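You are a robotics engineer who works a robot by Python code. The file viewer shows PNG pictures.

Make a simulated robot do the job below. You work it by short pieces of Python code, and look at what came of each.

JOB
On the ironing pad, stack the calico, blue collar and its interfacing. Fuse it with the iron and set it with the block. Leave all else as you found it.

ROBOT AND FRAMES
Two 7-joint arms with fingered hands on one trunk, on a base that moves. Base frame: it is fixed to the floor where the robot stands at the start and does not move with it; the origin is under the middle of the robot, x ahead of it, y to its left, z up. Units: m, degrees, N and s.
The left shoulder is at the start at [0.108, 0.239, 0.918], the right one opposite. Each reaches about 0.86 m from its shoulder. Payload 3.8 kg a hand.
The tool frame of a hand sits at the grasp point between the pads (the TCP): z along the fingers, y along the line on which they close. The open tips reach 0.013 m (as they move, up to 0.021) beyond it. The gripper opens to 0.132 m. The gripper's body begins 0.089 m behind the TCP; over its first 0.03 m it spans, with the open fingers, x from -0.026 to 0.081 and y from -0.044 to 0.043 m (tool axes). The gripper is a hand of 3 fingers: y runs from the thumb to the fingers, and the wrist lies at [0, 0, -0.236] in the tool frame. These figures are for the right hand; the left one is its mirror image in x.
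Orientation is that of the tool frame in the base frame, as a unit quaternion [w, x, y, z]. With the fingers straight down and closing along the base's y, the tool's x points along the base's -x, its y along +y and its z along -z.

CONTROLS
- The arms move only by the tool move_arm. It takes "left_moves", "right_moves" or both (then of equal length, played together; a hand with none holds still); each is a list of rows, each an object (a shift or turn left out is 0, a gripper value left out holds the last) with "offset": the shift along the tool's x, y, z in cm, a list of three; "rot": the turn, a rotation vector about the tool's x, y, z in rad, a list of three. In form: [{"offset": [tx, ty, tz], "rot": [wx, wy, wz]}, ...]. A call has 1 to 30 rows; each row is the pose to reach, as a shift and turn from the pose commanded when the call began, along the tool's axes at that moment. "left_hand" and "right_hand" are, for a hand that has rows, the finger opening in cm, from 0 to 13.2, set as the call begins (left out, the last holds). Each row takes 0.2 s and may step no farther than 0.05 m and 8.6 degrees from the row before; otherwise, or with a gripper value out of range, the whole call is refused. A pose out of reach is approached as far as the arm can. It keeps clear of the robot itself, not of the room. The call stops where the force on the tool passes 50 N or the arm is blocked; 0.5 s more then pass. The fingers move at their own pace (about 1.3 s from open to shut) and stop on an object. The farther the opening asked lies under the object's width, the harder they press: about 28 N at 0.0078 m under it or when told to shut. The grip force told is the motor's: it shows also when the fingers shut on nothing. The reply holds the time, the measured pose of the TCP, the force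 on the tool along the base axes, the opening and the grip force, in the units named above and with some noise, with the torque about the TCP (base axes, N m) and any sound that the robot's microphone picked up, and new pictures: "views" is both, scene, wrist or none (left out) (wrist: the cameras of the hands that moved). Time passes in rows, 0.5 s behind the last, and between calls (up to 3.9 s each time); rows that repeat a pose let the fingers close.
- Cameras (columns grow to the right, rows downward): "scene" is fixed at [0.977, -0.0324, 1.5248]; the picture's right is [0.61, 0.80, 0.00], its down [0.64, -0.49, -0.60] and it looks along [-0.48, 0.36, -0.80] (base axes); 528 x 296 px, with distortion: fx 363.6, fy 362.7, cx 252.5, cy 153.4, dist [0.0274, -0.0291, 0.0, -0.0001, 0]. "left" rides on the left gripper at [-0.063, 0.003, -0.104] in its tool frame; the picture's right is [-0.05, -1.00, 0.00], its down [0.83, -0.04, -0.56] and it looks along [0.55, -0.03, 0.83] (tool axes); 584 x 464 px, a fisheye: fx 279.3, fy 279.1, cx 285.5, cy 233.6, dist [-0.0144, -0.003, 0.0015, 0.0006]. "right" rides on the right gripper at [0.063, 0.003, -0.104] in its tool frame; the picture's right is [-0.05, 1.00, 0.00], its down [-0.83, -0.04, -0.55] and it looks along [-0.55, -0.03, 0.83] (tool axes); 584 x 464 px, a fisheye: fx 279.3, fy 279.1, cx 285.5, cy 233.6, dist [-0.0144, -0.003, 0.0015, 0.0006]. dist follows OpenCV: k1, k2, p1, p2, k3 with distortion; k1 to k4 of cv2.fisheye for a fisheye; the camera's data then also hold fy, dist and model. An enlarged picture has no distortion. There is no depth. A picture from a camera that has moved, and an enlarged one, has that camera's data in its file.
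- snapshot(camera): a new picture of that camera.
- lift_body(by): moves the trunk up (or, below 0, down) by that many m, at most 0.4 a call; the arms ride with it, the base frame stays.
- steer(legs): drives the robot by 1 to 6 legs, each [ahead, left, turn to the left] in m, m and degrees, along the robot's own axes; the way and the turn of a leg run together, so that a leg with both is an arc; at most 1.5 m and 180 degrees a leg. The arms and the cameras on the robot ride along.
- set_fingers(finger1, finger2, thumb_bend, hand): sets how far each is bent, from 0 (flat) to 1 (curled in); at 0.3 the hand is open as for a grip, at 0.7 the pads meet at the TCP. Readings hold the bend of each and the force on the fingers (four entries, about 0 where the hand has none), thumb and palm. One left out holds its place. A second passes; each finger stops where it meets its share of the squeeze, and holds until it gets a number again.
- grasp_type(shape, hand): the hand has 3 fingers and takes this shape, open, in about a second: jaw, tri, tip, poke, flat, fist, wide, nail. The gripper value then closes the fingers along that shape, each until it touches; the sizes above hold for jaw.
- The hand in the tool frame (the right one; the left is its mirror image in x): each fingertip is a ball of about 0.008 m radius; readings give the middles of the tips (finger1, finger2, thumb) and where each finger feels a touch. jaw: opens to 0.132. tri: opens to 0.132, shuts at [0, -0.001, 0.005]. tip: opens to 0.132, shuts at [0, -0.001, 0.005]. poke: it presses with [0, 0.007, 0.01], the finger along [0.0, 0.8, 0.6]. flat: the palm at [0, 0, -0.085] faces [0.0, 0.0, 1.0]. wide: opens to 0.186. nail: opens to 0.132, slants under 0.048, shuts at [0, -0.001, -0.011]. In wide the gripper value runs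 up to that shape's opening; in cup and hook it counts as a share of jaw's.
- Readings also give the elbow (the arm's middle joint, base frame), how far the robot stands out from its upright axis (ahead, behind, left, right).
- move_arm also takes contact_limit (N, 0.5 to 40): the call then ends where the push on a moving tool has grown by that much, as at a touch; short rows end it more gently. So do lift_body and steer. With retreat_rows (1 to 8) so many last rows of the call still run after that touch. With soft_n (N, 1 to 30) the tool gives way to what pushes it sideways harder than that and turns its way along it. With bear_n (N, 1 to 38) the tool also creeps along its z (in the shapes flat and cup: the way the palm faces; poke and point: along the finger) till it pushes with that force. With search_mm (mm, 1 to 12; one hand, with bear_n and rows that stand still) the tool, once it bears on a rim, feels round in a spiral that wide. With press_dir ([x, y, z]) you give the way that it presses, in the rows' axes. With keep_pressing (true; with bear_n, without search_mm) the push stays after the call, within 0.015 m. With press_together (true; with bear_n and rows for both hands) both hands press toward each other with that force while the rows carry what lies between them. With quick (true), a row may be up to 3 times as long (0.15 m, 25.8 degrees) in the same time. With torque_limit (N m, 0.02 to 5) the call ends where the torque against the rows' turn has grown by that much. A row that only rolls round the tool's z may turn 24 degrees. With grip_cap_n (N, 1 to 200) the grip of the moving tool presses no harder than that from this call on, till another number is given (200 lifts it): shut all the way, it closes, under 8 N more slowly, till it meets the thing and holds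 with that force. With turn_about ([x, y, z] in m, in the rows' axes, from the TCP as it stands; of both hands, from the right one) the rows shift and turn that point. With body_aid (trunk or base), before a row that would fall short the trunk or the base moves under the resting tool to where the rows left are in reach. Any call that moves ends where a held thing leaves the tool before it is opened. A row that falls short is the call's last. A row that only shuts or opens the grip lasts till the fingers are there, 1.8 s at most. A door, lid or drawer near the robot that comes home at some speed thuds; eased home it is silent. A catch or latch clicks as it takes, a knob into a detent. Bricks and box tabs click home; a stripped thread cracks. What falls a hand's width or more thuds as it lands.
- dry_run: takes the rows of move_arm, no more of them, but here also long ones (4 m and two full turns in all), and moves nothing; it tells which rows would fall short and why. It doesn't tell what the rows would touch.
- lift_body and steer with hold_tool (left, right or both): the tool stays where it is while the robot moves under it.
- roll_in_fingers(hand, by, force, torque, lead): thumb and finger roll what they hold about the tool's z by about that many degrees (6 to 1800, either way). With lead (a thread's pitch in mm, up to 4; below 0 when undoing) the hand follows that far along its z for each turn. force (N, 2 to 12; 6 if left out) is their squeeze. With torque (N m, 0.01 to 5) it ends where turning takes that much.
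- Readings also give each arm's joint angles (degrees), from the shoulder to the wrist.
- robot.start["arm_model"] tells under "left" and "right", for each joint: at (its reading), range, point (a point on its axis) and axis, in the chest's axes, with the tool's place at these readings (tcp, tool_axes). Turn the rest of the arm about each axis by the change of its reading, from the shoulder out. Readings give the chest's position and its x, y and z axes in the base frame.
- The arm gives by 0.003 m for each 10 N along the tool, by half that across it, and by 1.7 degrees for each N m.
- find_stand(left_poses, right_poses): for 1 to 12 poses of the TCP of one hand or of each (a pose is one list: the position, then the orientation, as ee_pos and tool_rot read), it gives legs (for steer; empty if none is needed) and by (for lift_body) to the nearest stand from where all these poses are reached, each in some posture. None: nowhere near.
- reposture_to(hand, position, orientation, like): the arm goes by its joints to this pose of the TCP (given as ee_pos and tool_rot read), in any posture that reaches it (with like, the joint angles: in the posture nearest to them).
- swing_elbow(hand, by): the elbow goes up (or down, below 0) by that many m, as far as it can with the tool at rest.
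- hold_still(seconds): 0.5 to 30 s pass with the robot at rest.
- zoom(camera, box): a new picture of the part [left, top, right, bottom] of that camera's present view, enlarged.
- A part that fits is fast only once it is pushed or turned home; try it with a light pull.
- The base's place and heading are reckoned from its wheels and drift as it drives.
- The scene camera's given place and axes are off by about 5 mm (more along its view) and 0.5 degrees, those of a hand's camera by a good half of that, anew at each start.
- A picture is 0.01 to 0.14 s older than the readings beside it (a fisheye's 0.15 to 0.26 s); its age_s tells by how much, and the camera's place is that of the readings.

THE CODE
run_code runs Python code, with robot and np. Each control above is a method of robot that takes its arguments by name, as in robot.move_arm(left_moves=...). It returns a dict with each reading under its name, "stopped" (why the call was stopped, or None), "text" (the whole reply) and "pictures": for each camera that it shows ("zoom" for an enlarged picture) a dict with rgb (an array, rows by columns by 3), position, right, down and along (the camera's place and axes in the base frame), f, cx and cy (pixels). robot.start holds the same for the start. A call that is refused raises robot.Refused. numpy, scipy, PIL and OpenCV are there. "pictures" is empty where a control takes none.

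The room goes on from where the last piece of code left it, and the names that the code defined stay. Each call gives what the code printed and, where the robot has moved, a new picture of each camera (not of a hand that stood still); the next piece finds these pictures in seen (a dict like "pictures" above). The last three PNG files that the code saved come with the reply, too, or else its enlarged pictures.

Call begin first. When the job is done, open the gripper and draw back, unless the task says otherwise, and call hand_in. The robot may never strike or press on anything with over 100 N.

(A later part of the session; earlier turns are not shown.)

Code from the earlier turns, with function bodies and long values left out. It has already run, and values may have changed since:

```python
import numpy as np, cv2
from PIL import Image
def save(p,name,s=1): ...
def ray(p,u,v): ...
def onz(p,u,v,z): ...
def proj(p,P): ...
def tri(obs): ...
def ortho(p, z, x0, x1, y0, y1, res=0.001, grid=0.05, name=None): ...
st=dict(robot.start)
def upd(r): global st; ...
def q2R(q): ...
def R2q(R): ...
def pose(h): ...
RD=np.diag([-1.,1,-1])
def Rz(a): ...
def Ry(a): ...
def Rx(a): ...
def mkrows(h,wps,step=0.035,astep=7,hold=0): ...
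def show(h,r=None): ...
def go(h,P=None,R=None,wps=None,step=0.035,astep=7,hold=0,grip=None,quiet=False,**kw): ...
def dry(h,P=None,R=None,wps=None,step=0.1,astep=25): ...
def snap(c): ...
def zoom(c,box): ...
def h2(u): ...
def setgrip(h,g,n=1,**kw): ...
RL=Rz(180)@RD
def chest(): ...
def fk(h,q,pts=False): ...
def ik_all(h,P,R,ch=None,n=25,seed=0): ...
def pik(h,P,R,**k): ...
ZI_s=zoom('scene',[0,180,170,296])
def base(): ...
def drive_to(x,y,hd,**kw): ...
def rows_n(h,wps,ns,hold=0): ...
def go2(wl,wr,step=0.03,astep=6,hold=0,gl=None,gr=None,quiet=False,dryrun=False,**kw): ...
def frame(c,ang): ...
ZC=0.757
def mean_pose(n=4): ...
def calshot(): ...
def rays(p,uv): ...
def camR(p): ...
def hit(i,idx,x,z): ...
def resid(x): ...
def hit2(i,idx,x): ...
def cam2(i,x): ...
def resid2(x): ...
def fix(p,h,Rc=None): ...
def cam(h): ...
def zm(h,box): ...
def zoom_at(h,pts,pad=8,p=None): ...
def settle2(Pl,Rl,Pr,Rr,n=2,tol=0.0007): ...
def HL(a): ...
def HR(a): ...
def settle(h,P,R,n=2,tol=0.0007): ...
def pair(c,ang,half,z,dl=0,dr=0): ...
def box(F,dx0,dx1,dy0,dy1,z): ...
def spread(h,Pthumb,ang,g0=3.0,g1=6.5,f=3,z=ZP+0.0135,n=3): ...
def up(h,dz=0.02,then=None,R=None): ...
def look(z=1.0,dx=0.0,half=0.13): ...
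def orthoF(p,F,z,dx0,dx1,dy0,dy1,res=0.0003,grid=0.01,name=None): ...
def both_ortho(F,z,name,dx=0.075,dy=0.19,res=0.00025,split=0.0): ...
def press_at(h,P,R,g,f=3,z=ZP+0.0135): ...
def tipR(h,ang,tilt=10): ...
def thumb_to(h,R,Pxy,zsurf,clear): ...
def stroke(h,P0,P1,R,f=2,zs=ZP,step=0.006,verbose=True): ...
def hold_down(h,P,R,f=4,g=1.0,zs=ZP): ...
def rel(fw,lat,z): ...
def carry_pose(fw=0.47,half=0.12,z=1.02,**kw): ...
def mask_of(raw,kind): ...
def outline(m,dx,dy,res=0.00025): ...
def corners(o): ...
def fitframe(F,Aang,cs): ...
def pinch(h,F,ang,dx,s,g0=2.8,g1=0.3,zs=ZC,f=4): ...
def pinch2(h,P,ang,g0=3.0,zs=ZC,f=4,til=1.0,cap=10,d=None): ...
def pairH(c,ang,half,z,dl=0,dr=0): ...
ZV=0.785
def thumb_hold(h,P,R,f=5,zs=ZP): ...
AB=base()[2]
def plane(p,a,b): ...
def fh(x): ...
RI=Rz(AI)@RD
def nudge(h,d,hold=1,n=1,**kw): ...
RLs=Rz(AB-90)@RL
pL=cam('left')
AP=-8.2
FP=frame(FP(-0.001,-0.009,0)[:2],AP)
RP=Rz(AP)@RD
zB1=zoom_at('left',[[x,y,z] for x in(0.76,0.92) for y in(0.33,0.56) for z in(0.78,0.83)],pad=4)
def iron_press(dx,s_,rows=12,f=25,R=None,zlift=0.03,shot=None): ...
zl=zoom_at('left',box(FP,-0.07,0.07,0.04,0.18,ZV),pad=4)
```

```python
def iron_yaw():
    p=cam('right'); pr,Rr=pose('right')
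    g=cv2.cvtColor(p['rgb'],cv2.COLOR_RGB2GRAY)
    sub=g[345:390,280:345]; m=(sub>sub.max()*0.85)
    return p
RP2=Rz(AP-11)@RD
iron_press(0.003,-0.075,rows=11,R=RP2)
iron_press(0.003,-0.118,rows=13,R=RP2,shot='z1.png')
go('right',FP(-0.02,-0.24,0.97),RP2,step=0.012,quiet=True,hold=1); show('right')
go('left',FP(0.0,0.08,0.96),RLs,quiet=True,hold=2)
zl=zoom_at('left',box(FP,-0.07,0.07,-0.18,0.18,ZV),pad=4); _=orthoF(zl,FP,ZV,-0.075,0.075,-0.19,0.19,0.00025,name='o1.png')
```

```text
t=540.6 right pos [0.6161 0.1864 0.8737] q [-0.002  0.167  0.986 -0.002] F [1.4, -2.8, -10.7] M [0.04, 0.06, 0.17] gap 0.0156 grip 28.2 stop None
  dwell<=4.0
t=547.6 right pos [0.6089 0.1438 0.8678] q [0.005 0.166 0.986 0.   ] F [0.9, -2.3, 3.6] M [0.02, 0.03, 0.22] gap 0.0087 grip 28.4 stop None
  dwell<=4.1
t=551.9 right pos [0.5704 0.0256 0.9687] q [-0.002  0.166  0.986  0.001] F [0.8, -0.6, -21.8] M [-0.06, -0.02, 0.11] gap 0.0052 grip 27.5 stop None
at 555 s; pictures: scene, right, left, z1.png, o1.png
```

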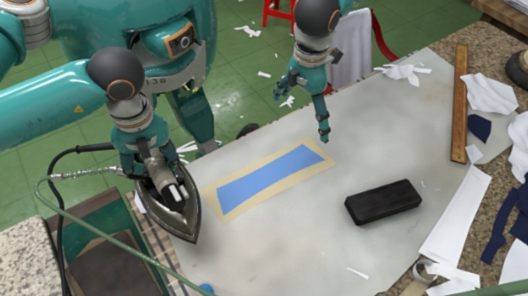

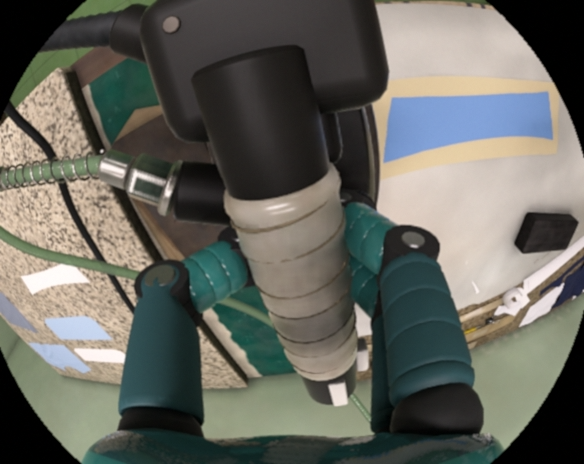

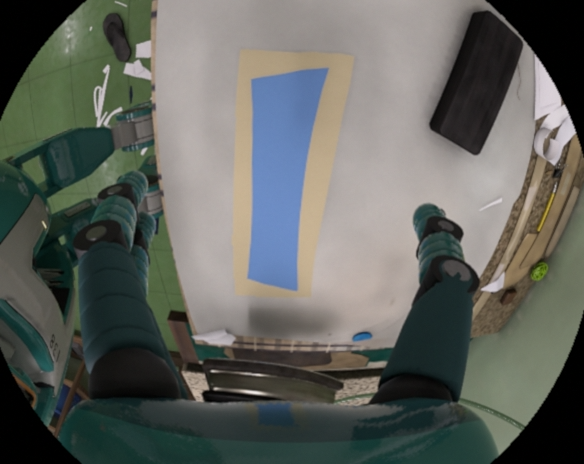

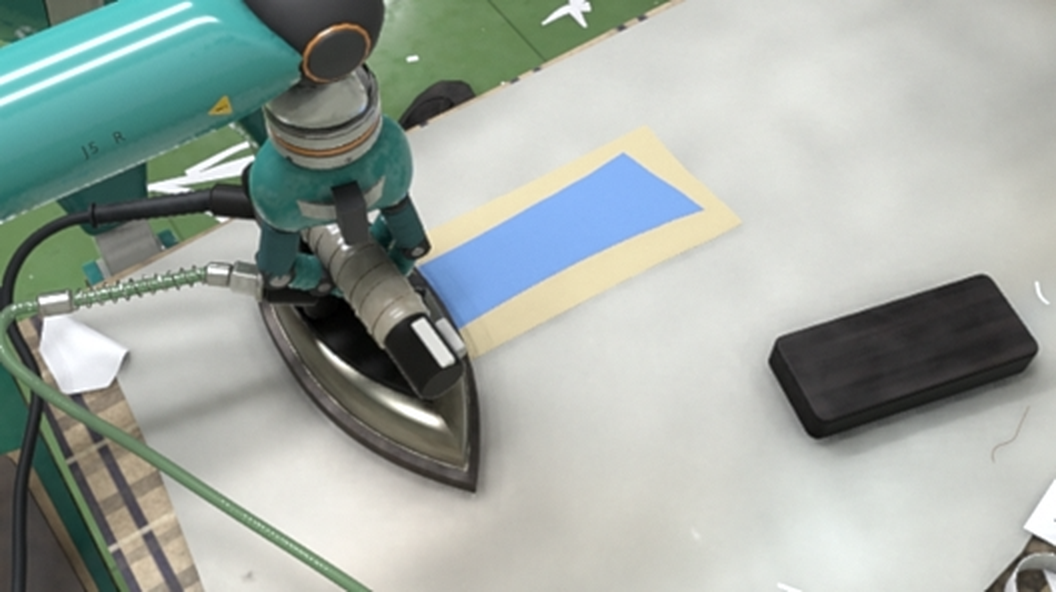

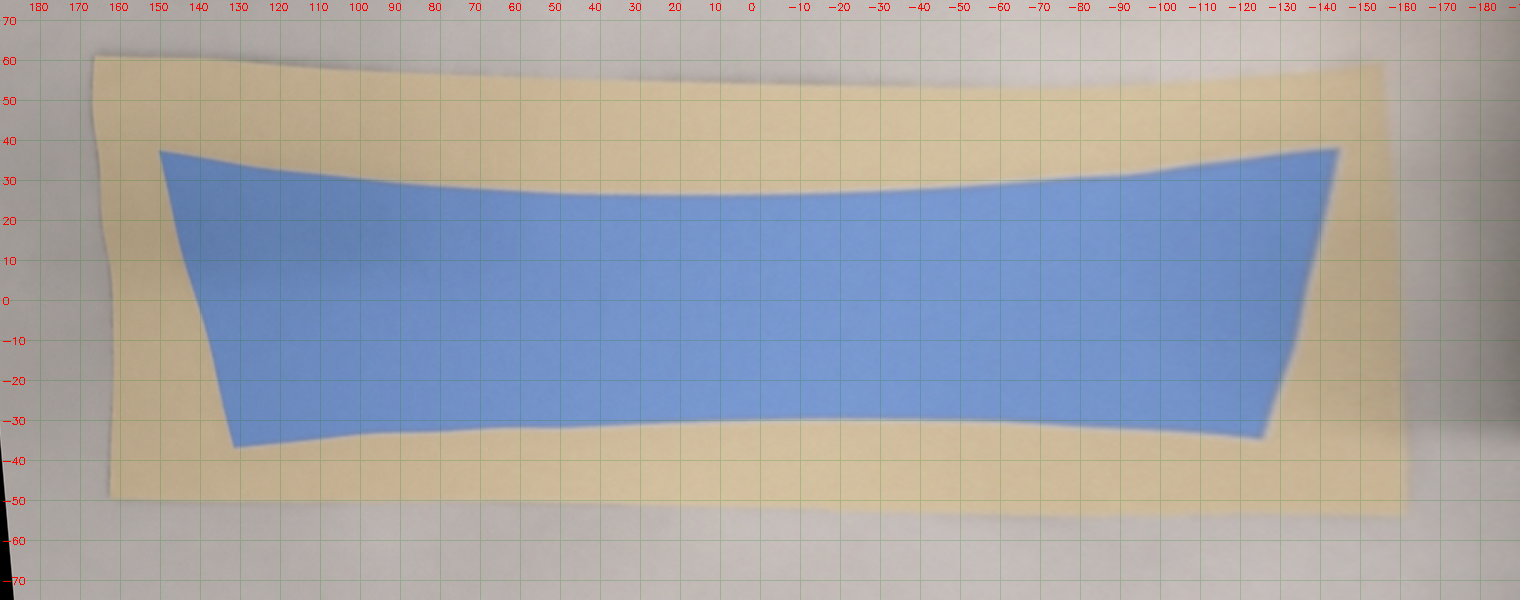

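```python
go('left',[0.62,0.50,1.0],Rz(AB)@RL,quiet=True)
p=cam('right'); pr,Rr=pose('right')
def handle_from(p,l0,r0,v0,l1,r1,v1,rad=0.0177):
    out=[]
    for l,r_,v in((l0,r0,v0),(l1,r1,v1)):
        o,d1=ray(p,l,v); _,d2=ray(p,r_,v); out.append((o,(d1+d2)/np.linalg.norm(d1+d2),np.arccos(d1@d2)))
    return out
save(p,'r.png',2)
for zz in(0.012,0.018,0.024):
    a=onz(p,283,200,pr[2]+zz); b=onz(p,322,360,pr[2]+zz); print(zz,Rr.T@(a-pr),Rr.T@(b-pr),np.degrees(np.arctan2(b[1]-a[1],b[0]-a[0])))
print(st['right_fingertips'],st['right_finger forces'])
```

```text
0.012 [ 0.01825095  0.00143443 -0.01195563] [-0.09418771  0.01924774 -0.01218554] -10.110795138370461
0.018 [ 0.02128744  0.00166031 -0.01794829] [-0.08375849  0.01830241 -0.01816308] -10.110795138370467
0.024 [ 0.02432392  0.00188618 -0.02394095] [-0.07332926  0.01735708 -0.02414062] -10.110795138370468
[[0.0114, 0.003, 0.0014], [-0.0116, 0.0068, 0.0038], [-0.0007, -0.0027, -0.001]] [10.3, 13.2, 0.1, 0.0, 35.2, 0.0]
at 558 s; pictures: scene, left, r.png
```

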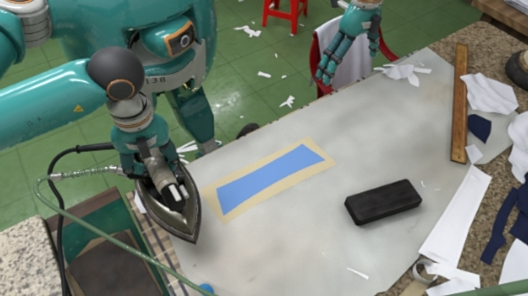

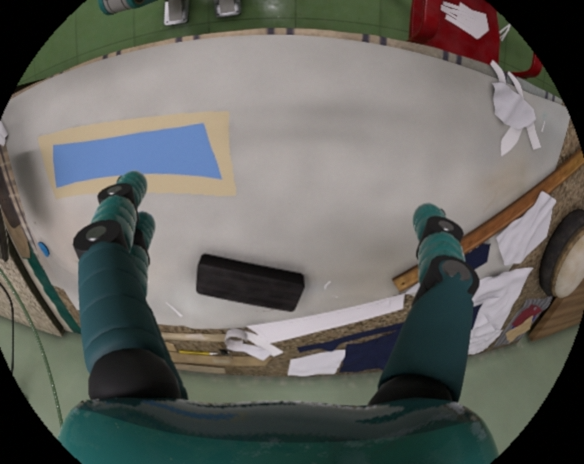

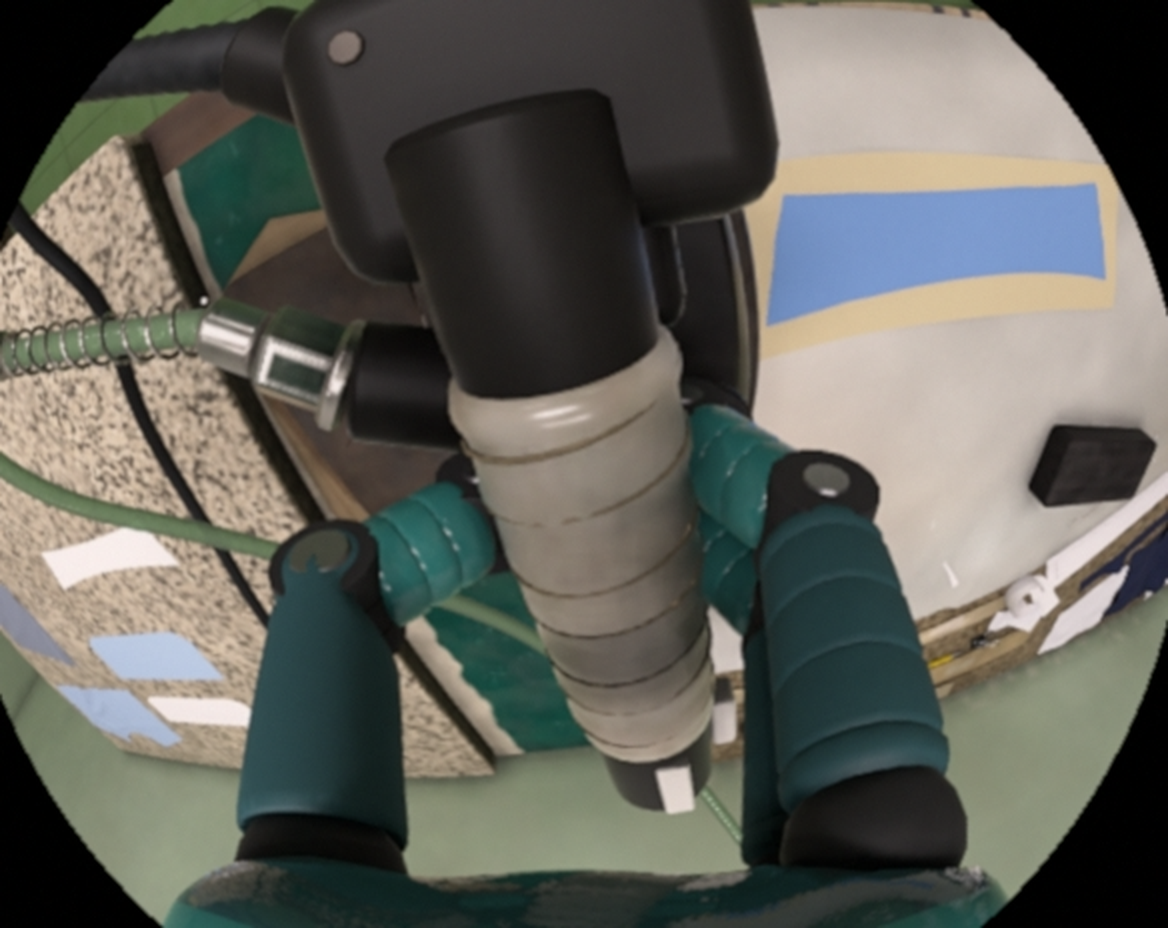

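```python
RH=Rz(-14.2)@RD
go('right',[0.566,-0.1505,0.965],RH,step=0.012,quiet=True,hold=1)
r=go('right',[0.566,-0.1505,0.845],RH,step=0.01,hold=2)
z=zoom('scene',[0,180,170,296]); save(z,'z1.png',2)
save(snap('right'),'r.png',2)
```

```text
t=564.7 right pos [ 0.5671 -0.1506  0.8463] q [0.001 0.123 0.992 0.   ] F [0.3, 0.1, -21.6] M [-0.04, 0.01, 0.02] gap 0.005 grip 27.4 stop None
at 565 s; pictures: scene, right, z1.png, r.png
```

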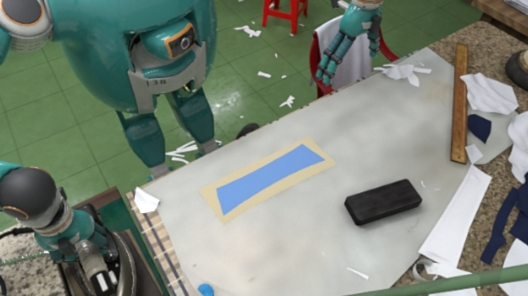

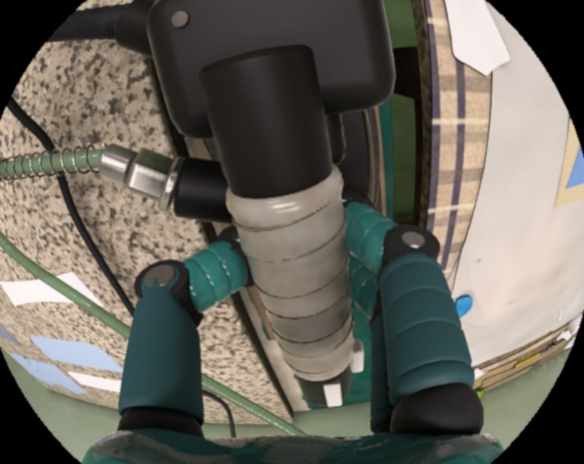

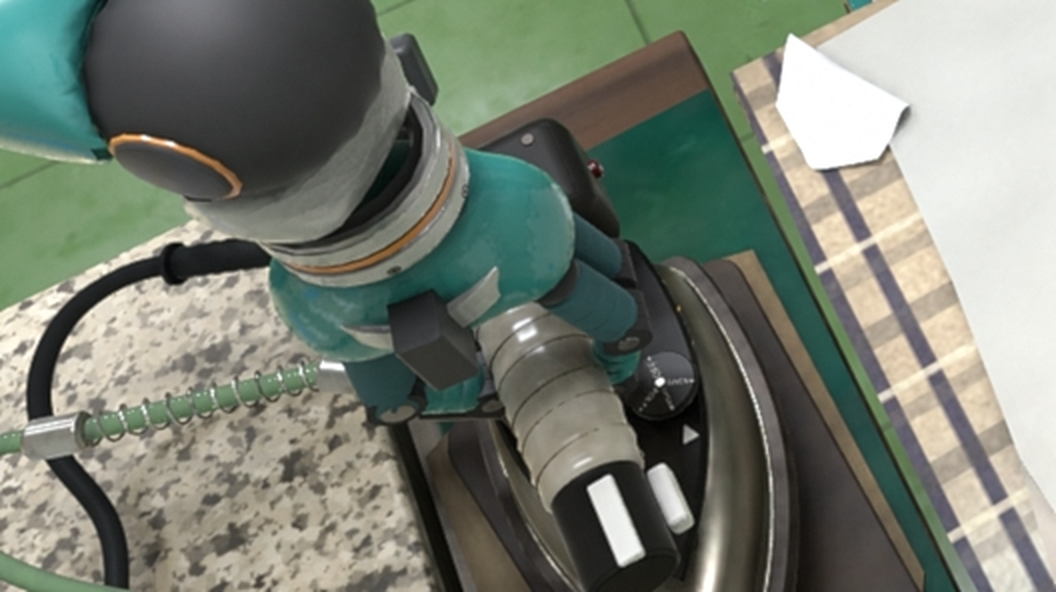

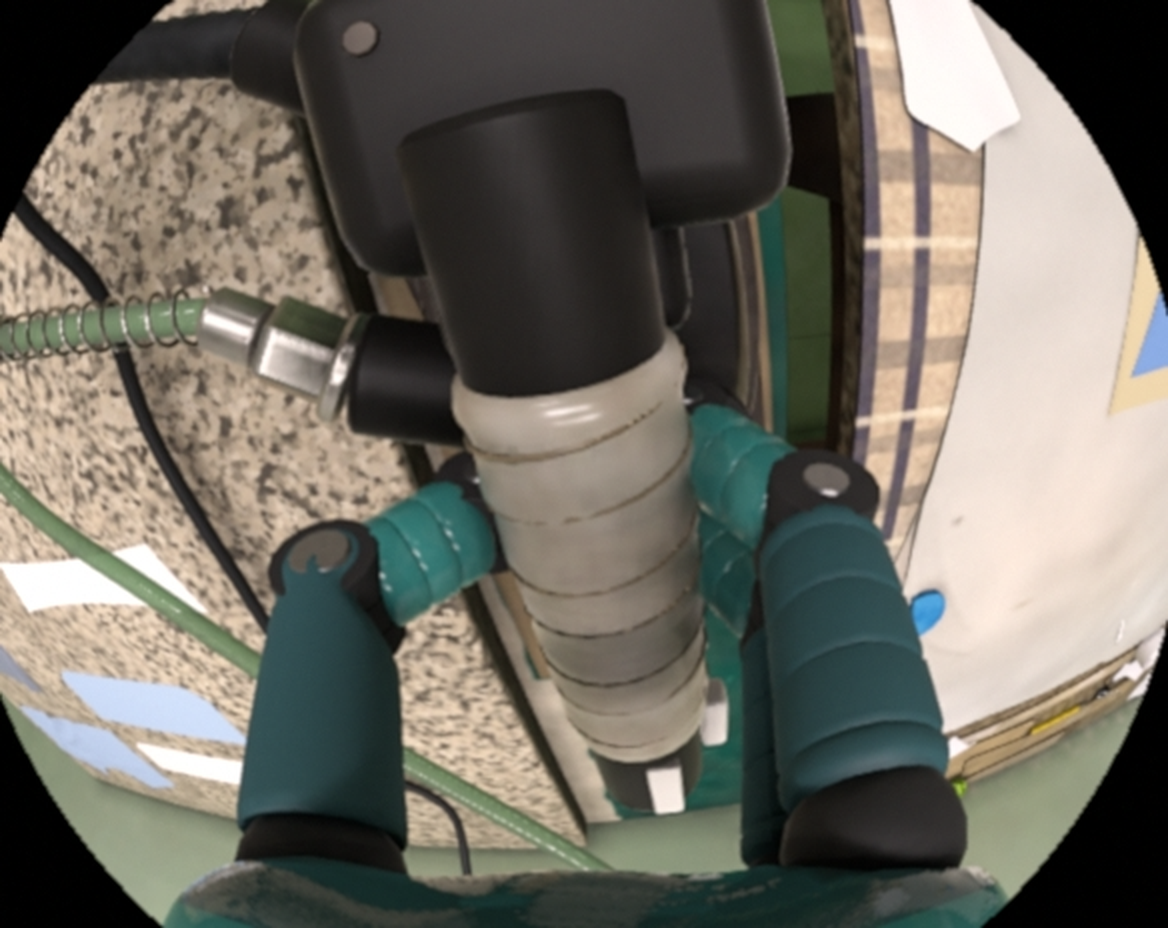

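```python
r=go('right',[0.566,-0.1505,0.828],RH,step=0.005,hold=1)
r=go('right',[0.566,-0.1505,0.815],RH,step=0.002,contact_limit=12)
r=upd(robot.hold_still(seconds=0.5)); show('right')
```

```text
t=566.0 right pos [ 0.5643 -0.1497  0.8274] q [0.001 0.123 0.992 0.   ] F [0.0, 0.4, -21.7] M [-0.08, 0.08, 0.03] gap 0.005 grip 28.3 stop None
t=567.6 right pos [ 0.5666 -0.15    0.8197] q [0.001 0.123 0.992 0.   ] F [-1.1, 1.2, -13.9] M [-0.05, 0.03, 0.03] gap 0.0044 grip 28.2 stop None
t=568.1 right pos [ 0.5666 -0.15    0.8196] q [0.001 0.123 0.992 0.   ] F [-0.4, 0.6, -11.6] M [-0.05, 0.06, 0.06] gap 0.0044 grip 27.6 stop None
at 568 s; pictures: scene, right
```

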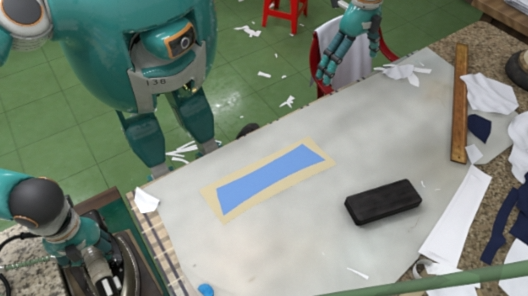

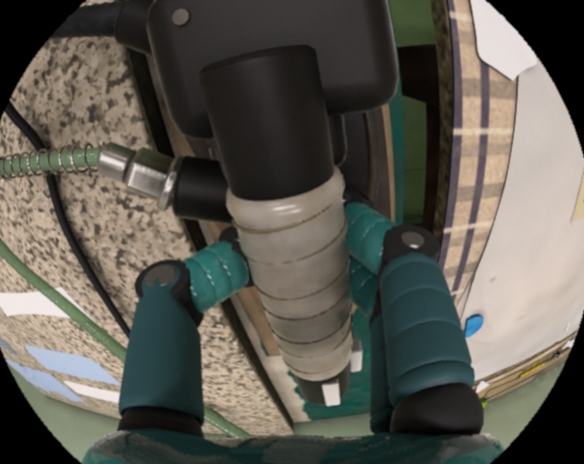

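```python
r=setgrip('right',2.0,n=2); show('right',r); print(st['right_fingertips'],st['right_finger forces'])
r=nudge('right',[0.002,0.002,0.008],n=2); show('right',r); print(st['right_finger forces'])
r=setgrip('right',6.0,n=2); show('right',r)
r=go('right',[0.57,-0.146,0.90],RI,step=0.012,quiet=True)
r=go('right',[0.52,-0.02,1.03],RI,quiet=True,hold=1)
z=zoom('scene',[0,180,170,296])
Image.fromarray(np.vstack([ZI_s['rgb'],z['rgb']])).resize((1056,1184),Image.LANCZOS).save('z1.png')
save(zoom('scene',[85,240,140,280]),'z2.png',1.6)
```

```text
t=570.6 right pos [ 0.5701 -0.1468  0.8251] q [0.004 0.122 0.992 0.004] F [6.1, 6.6, 5.8] M [0.01, 0.0, 0.09] gap 0.0202 grip 0.1 stop None
[[0.0117, 0.0179, 0.0051], [-0.0122, 0.0181, 0.0052], [-0.0002, -0.0191, 0.0037]] [0.1, 0.0, 0.0, 0.0, 13.2, 0.0]
t=571.7 right pos [ 0.5686 -0.1488  0.8256] q [0.002 0.122 0.992 0.   ] F [2.5, -1.8, 0.8] M [-0.09, -0.02, 0.08] gap 0.021 grip 0.1 stop None
[0.0, 0.0, 0.0, 0.0, 3.1, 0.0]
t=573.4 right pos [ 0.5683 -0.1513  0.824 ] q [0.    0.124 0.992 0.001] F [-0.5, -0.1, -0.4] M [-0.01, 0.02, 0.0] gap 0.0598 grip 0.1 stop None
at 577 s; pictures: scene, right, z1.png, z2.png
```

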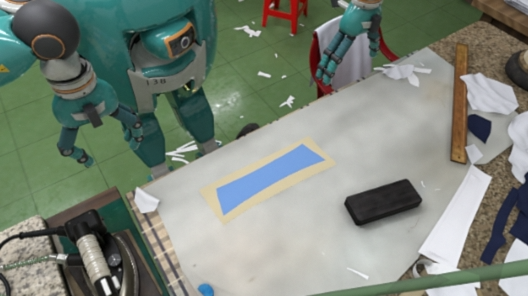

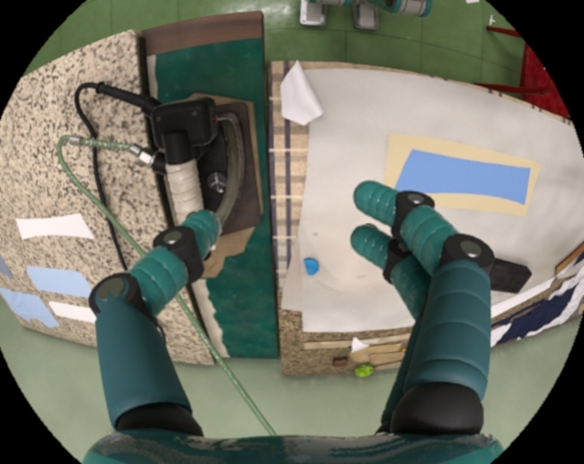

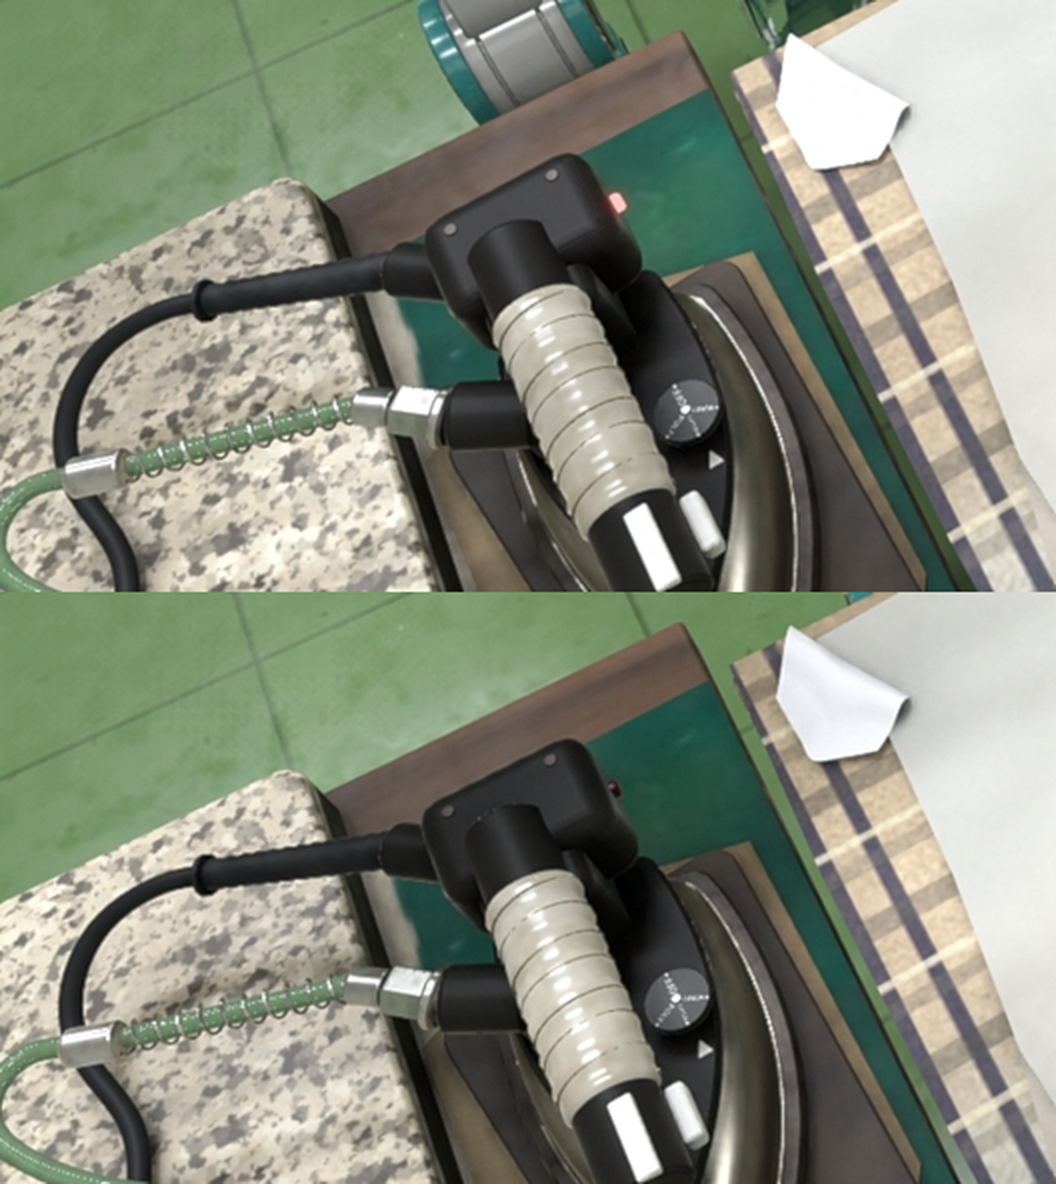

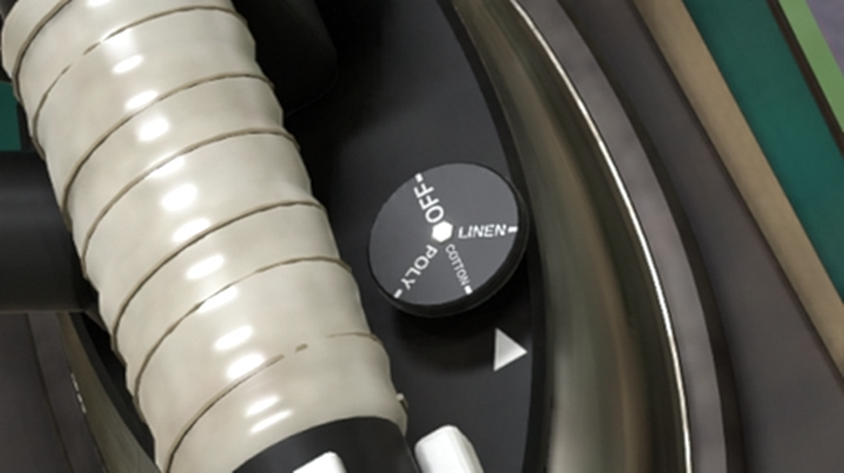

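```python
carry_pose(0.40,0.13,1.04,gl=3,gr=3,hold=2)
for b in(0.70,0.715,0.73):
    r=upd(robot.set_fingers(finger1=b,finger2=b,thumb_bend=b,hand='right')); 
    r=upd(robot.hold_still(seconds=1)); print(b,st['right_bend'],st['right_grasp_force'],st['right_finger forces'],st['right_fingertips'],st['right_shape'])
setgrip('right',3.0); print(st['right_shape'],st['right_fingertips'])
r=upd(robot.steer(legs=[[-0.05,-0.70,0]])); print(st['robot x, y, heading'],st['stopped'])
```

```text
0.7 [0.7, 0.7, 0.7] 0.0 [0.0, 0.0, 0.0, 0.1, 0.0, 0.0] [[0.0119, 0.0079, 0.0051], [-0.0118, 0.0076, 0.005], [0.0002, -0.0089, 0.0043]] fingers
0.715 [0.71, 0.71, 0.71] 0.0 [0.1, 0.0, 0.1, 0.0, 0.0, 0.0] [[0.0123, 0.006, 0.0046], [-0.0123, 0.0071, 0.0041], [-0.0003, -0.0066, 0.0032]] fingers
0.73 [0.72, 0.72, 0.71] 0.0 [0.0, 0.0, 0.0, 0.0, 0.1, 0.0] [[0.0119, 0.0046, 0.0022], [-0.0115, 0.0041, 0.0013], [-0.0002, -0.0053, 0.0017]] fingers
jaw [[0.0119, 0.0221, 0.0053], [-0.0126, 0.0218, 0.0049], [-0.0002, -0.0236, 0.0043]]
[0.1476, 0.0489, -7.2] stopped in leg 1: the robot was blocked (the scanner: something stands in the base's way); the commanded pose is now the measured one
at 592 s; pictures: scene, right, left
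```

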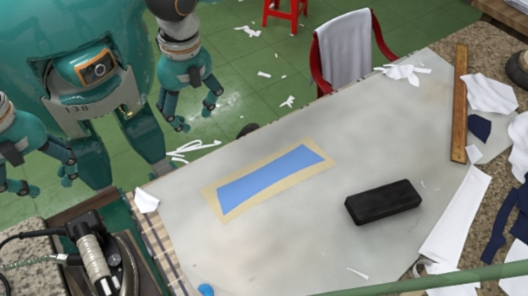

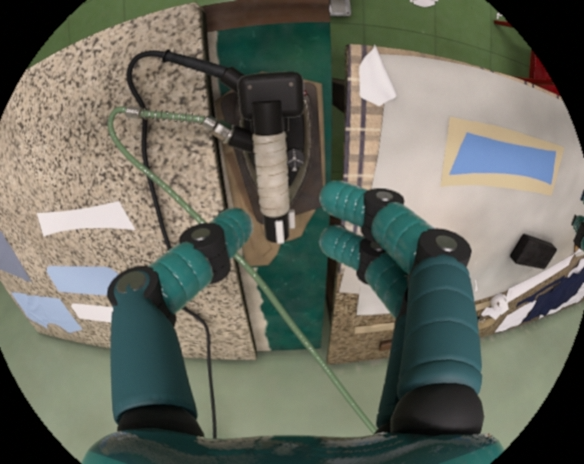

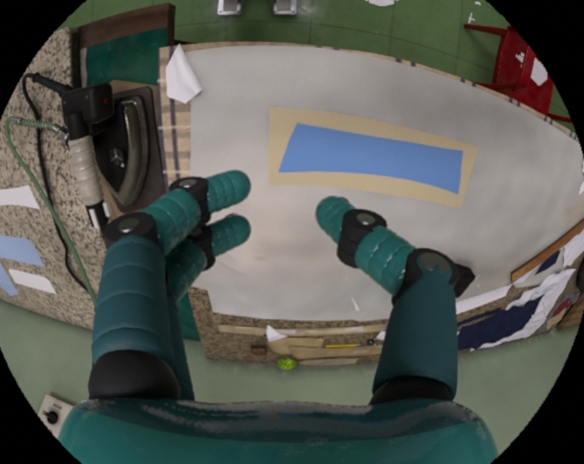

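```python
r=upd(robot.steer(legs=[[-0.06,0,0],[0,-0.53,0]])); print(st['robot x, y, heading'],st['stopped'])
b=base()
go2([(rel(0.58,0.09,0.96),HL(b[2]))],[(rel(0.58,-0.13,0.96),HR(b[2]))],gl=11,gr=11,hold=3,quiet=True); show('left'); show('right')
```

```text
[0.0262, -0.4606, -7.0] None
t=600.2 left pos [ 0.6134 -0.4415  0.9589] q [ 0.004  0.998 -0.059  0.002] F [-0.8, 0.0, -1.1] M [0.04, 0.02, -0.02] gap 0.1099 grip 0.0 stop None
t=600.2 right pos [ 0.5859 -0.6624  0.9616] q [0.001 0.062 0.998 0.004] F [0.3, -0.6, 0.0] M [0.0, -0.01, 0.01] gap 0.1082 grip 0.1 stop None
at 600 s; pictures: scene, right, left
```

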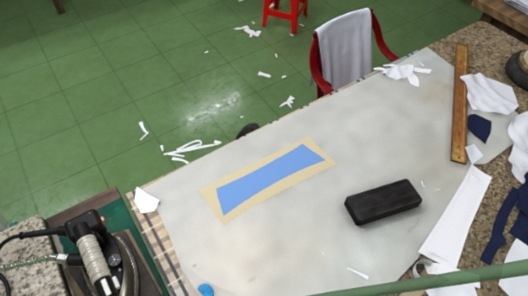

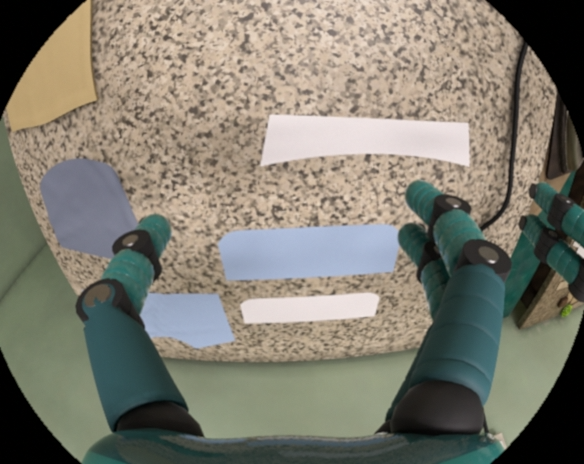

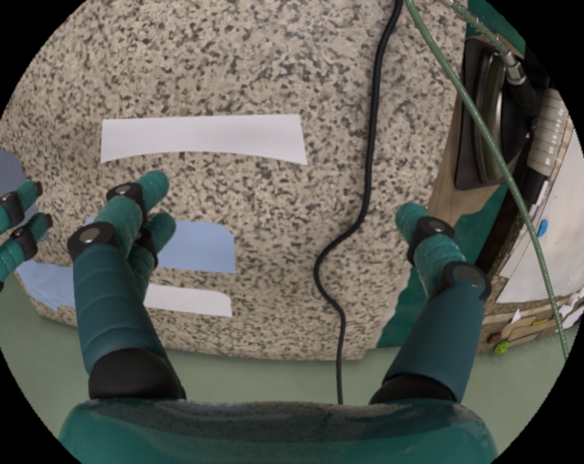

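```python
pl_=cam('left'); cs=np.array([onz(pl_,*uv,ZC)[:2] for uv in[(307,164),(299,114),(100,162),(102,120)]]); print(cs)
Ci=cs.mean(0); d=(cs[0]+cs[1]-cs[2]-cs[3])/2; Ai=-np.degrees(np.arctan2(d[0],d[1])); FI=frame(Ci,Ai); print(Ci,Ai)
go2([(FI(0.02,0.11,0.92),HL(Ai))],[(FI(0.02,-0.11,0.92),HR(Ai))],hold=3,quiet=True)
raw,_,_=both_ortho(FI,ZC,'o1.png',dx=0.05,dy=0.16)
go2([(FI(0.0,0.11,0.82),HL(Ai))],[(FI(0.0,-0.11,0.82),HR(Ai))],hold=2,quiet=True,gl=8,gr=8)
z=zoom_at('right',box(FI,-0.025,0.025,-0.13,-0.09,ZC),pad=0); 
g=z['rgb'].astype(float); c=g[200:400,200:400].mean((0,1)); e=np.clip((g-c)*8+128,0,255).astype(np.uint8)
Image.fromarray(np.hstack([z['rgb'],e])).save('z1.png')
```

```text
[[ 0.66418202 -0.42083056]
 [ 0.60367232 -0.42741563]
 [ 0.62800548 -0.69762932]
 [ 0.57191813 -0.67533028]]
[ 0.61694449 -0.55530145] -7.376627781398241
at 603 s; pictures: scene, right, left, o1.png, z1.png
```

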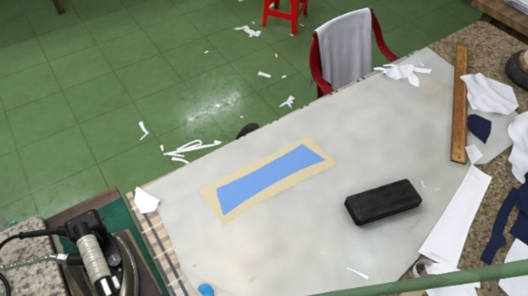

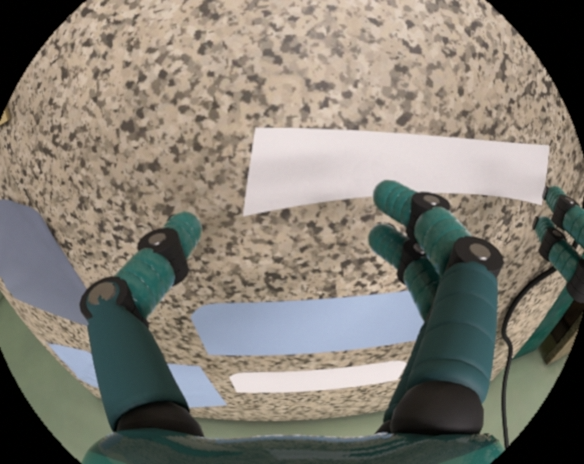

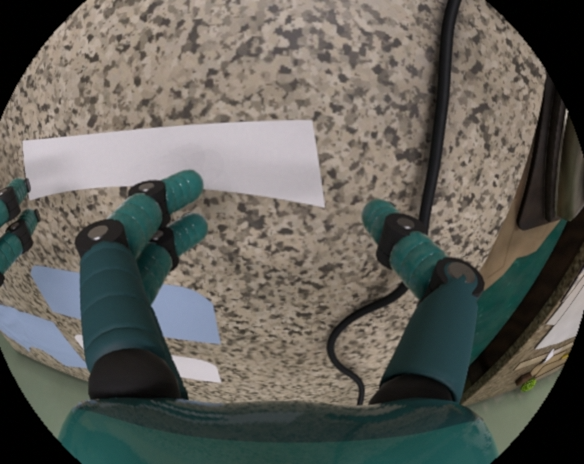

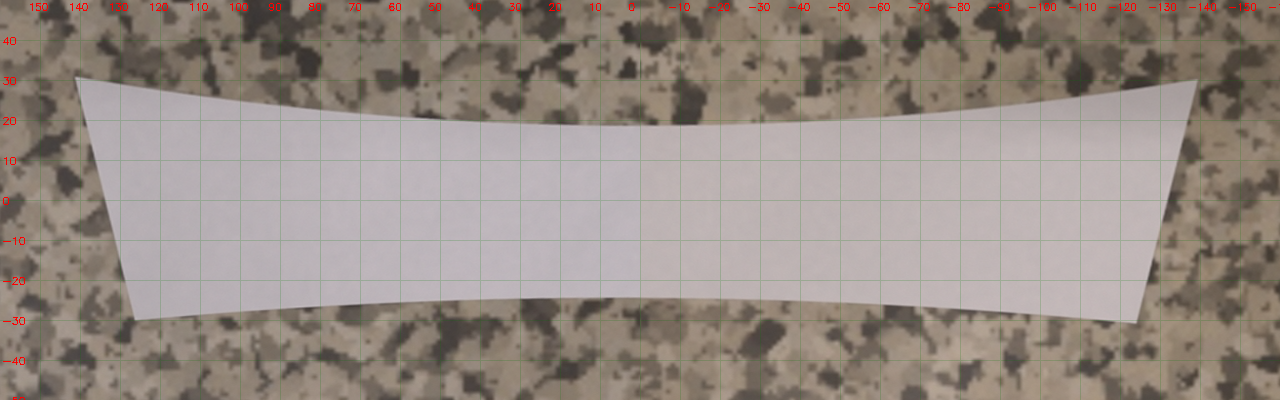

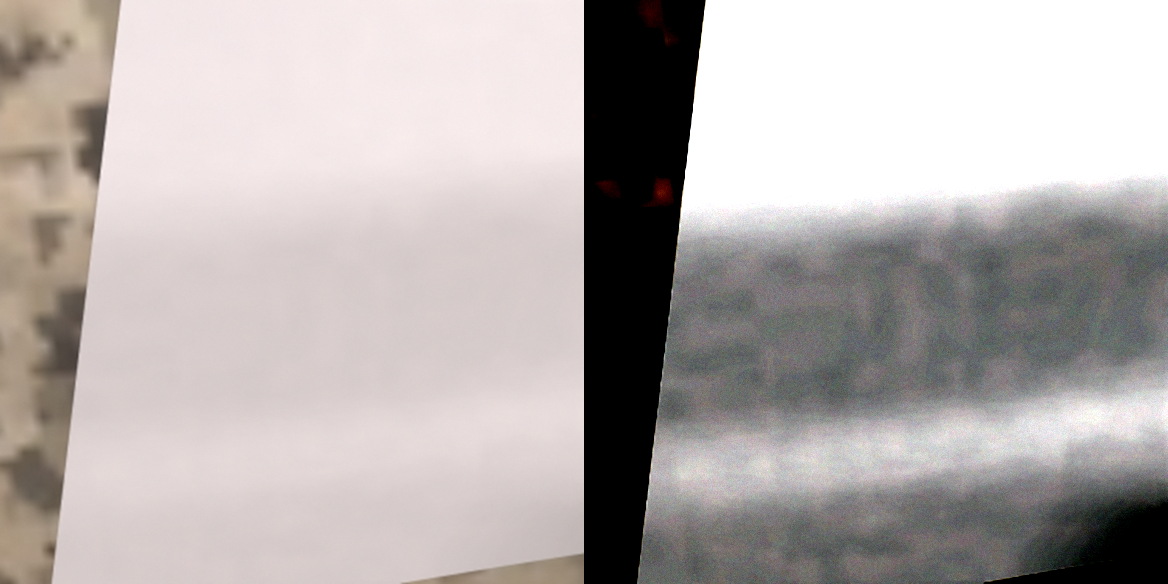

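```python
go2([(FI(-0.0013,0.0975,0.82),HL(Ai))],[(FI(0.02,-0.115,0.86),HR(Ai))],gl=3.0,gr=3.0,hold=4,quiet=True)
pinch2('left',FI(-0.0013,0.0975,0),Ai,g0=3.0,til=0.6,cap=14,d=1.6)
r=upd(robot.hold_still(seconds=1)); show('left'); print(st['left_fingertips'])
save(zoom('left',[170,90,400,300]),'z1.png',1.5)
zr=zoom_at('right',box(FI,-0.05,0.05,-0.16,0.05,ZC),pad=4); _=orthoF(zr,FI,ZC,-0.05,0.05,-0.16,0.1,0.00025,name='o1.png')
```

```text
t=609.2 left pos [ 0.6273 -0.4587  0.77  ] q [ 0.006  0.998 -0.067 -0.002] F [-0.8, 0.3, 4.8] M [0.1, 0.0, 0.02] gap 0.0305 grip 0.0 stop None
t=610.9 left pos [ 0.6263 -0.4764  0.7707] q [ 0.008  0.998 -0.067 -0.002] F [0.3, 0.1, 7.3] M [-0.02, 0.02, 0.0] gap 0.0003 grip 2.8 stop None
[[-0.0121, 0.0045, 0.0059], [0.0118, 0.0038, 0.0066], [-0.0003, -0.0088, 0.0057]] [0.71, 0.71, 0.7]
t=612.0 left pos [ 0.6263 -0.476   0.7704] q [ 0.008  0.998 -0.067 -0.002] F [-0.2, -0.1, 5.4] M [-0.03, -0.03, 0.0] gap 0.0003 grip 14.3 stop None
[[-0.0116, 0.0027, 0.0057], [0.0126, 0.002, 0.0046], [0.0001, -0.0081, 0.0039]]
at 612 s; pictures: scene, right, left, z1.png, o1.png
```

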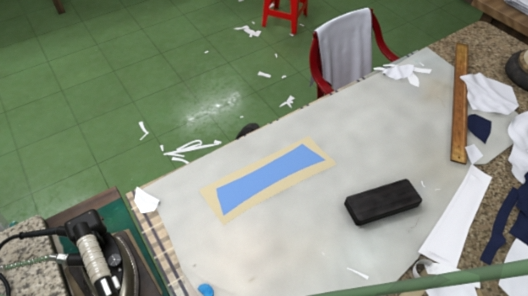

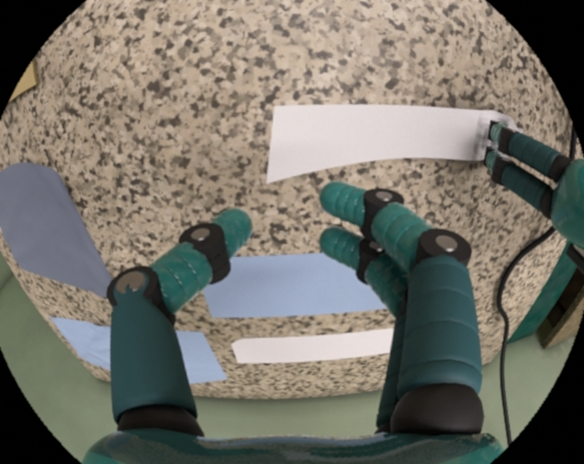

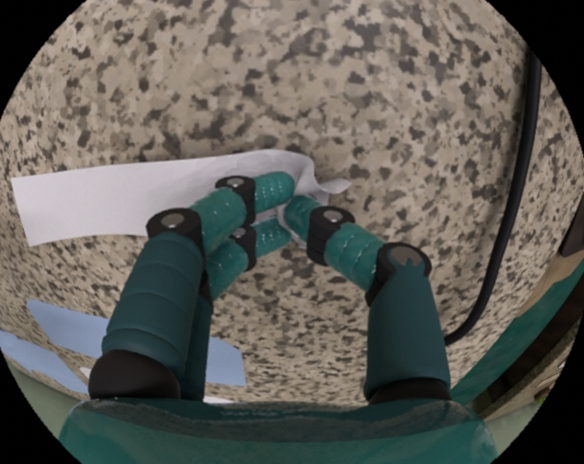

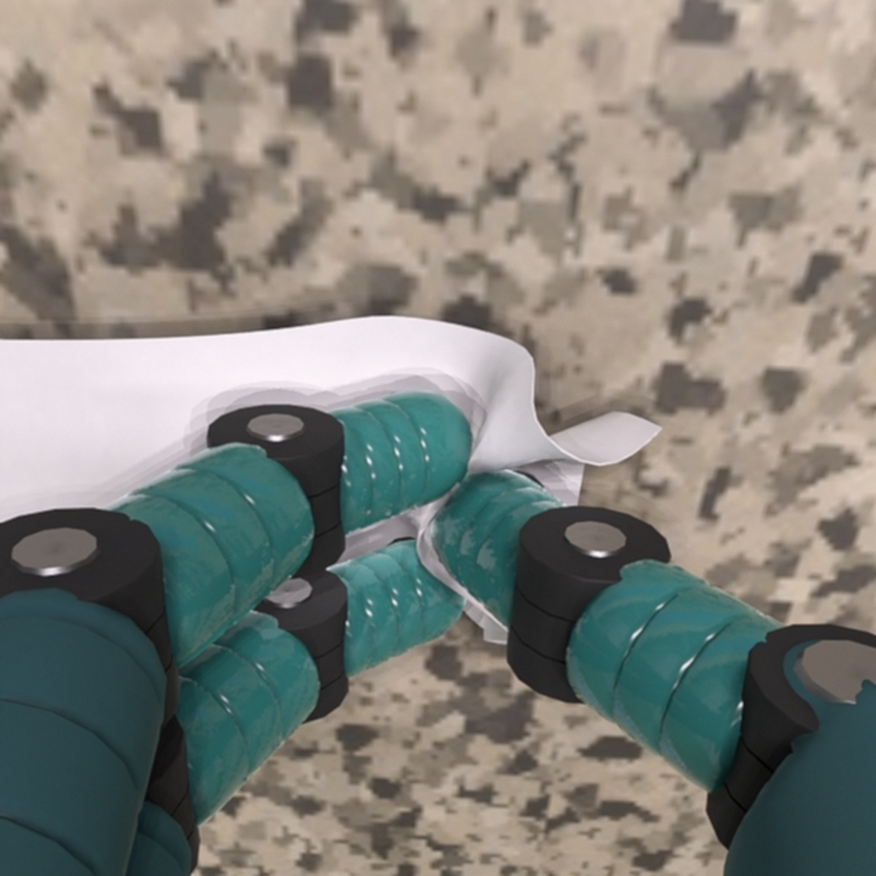

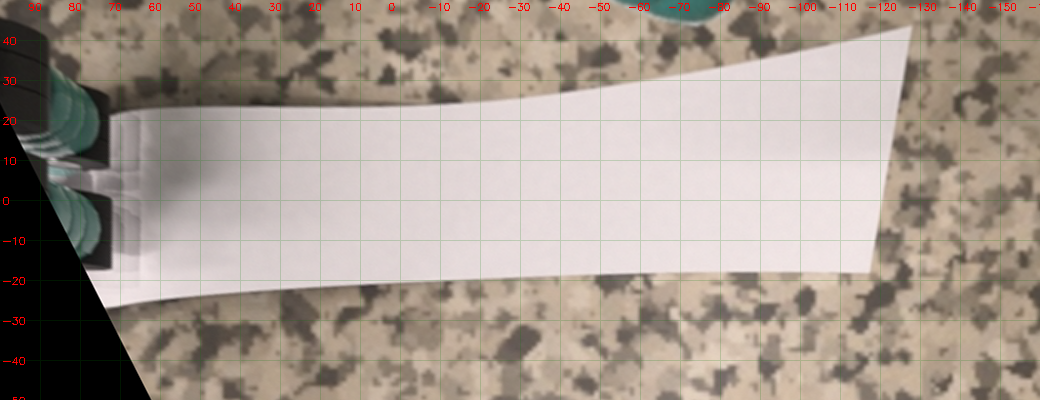

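```python
go('right',FI(-0.08,-0.25,0.95),HR(Ai),quiet=True,grip=11)
pl,Rl=pose('left')
r=go('left',pl+[0,-0.005,0.05],Rl,step=0.008)
r=go('left',pl+[-0.02,-0.04,0.28],Rl,step=0.012,hold=3); print(st['left_fingertips'])
r=upd(robot.hold_still(seconds=3)); print(st['left_fingertips'])
save(snap('right'),'r.png',2); save(snap('left'),'l.png',2)
```

```text
t=615.5 left pos [ 0.6243 -0.4808  0.818 ] q [ 0.007  0.998 -0.067 -0.003] F [-0.6, 0.2, 1.2] M [0.03, -0.03, -0.02] gap 0.0003 grip 13.8 stop None
t=620.2 left pos [ 0.608  -0.5169  1.0503] q [ 0.007  0.998 -0.067 -0.003] F [-0.3, 0.0, -0.2] M [0.01, 0.02, 0.0] gap 0.0003 grip 14.0 stop None
[[-0.0116, 0.0027, 0.0057], [0.0126, 0.002, 0.0046], [0.0001, -0.0081, 0.0039]]
[[-0.0116, 0.0027, 0.0057], [0.0126, 0.002, 0.0046], [0.0001, -0.0081, 0.0039]]
at 624 s; pictures: scene, right, left, r.png, l.png
```

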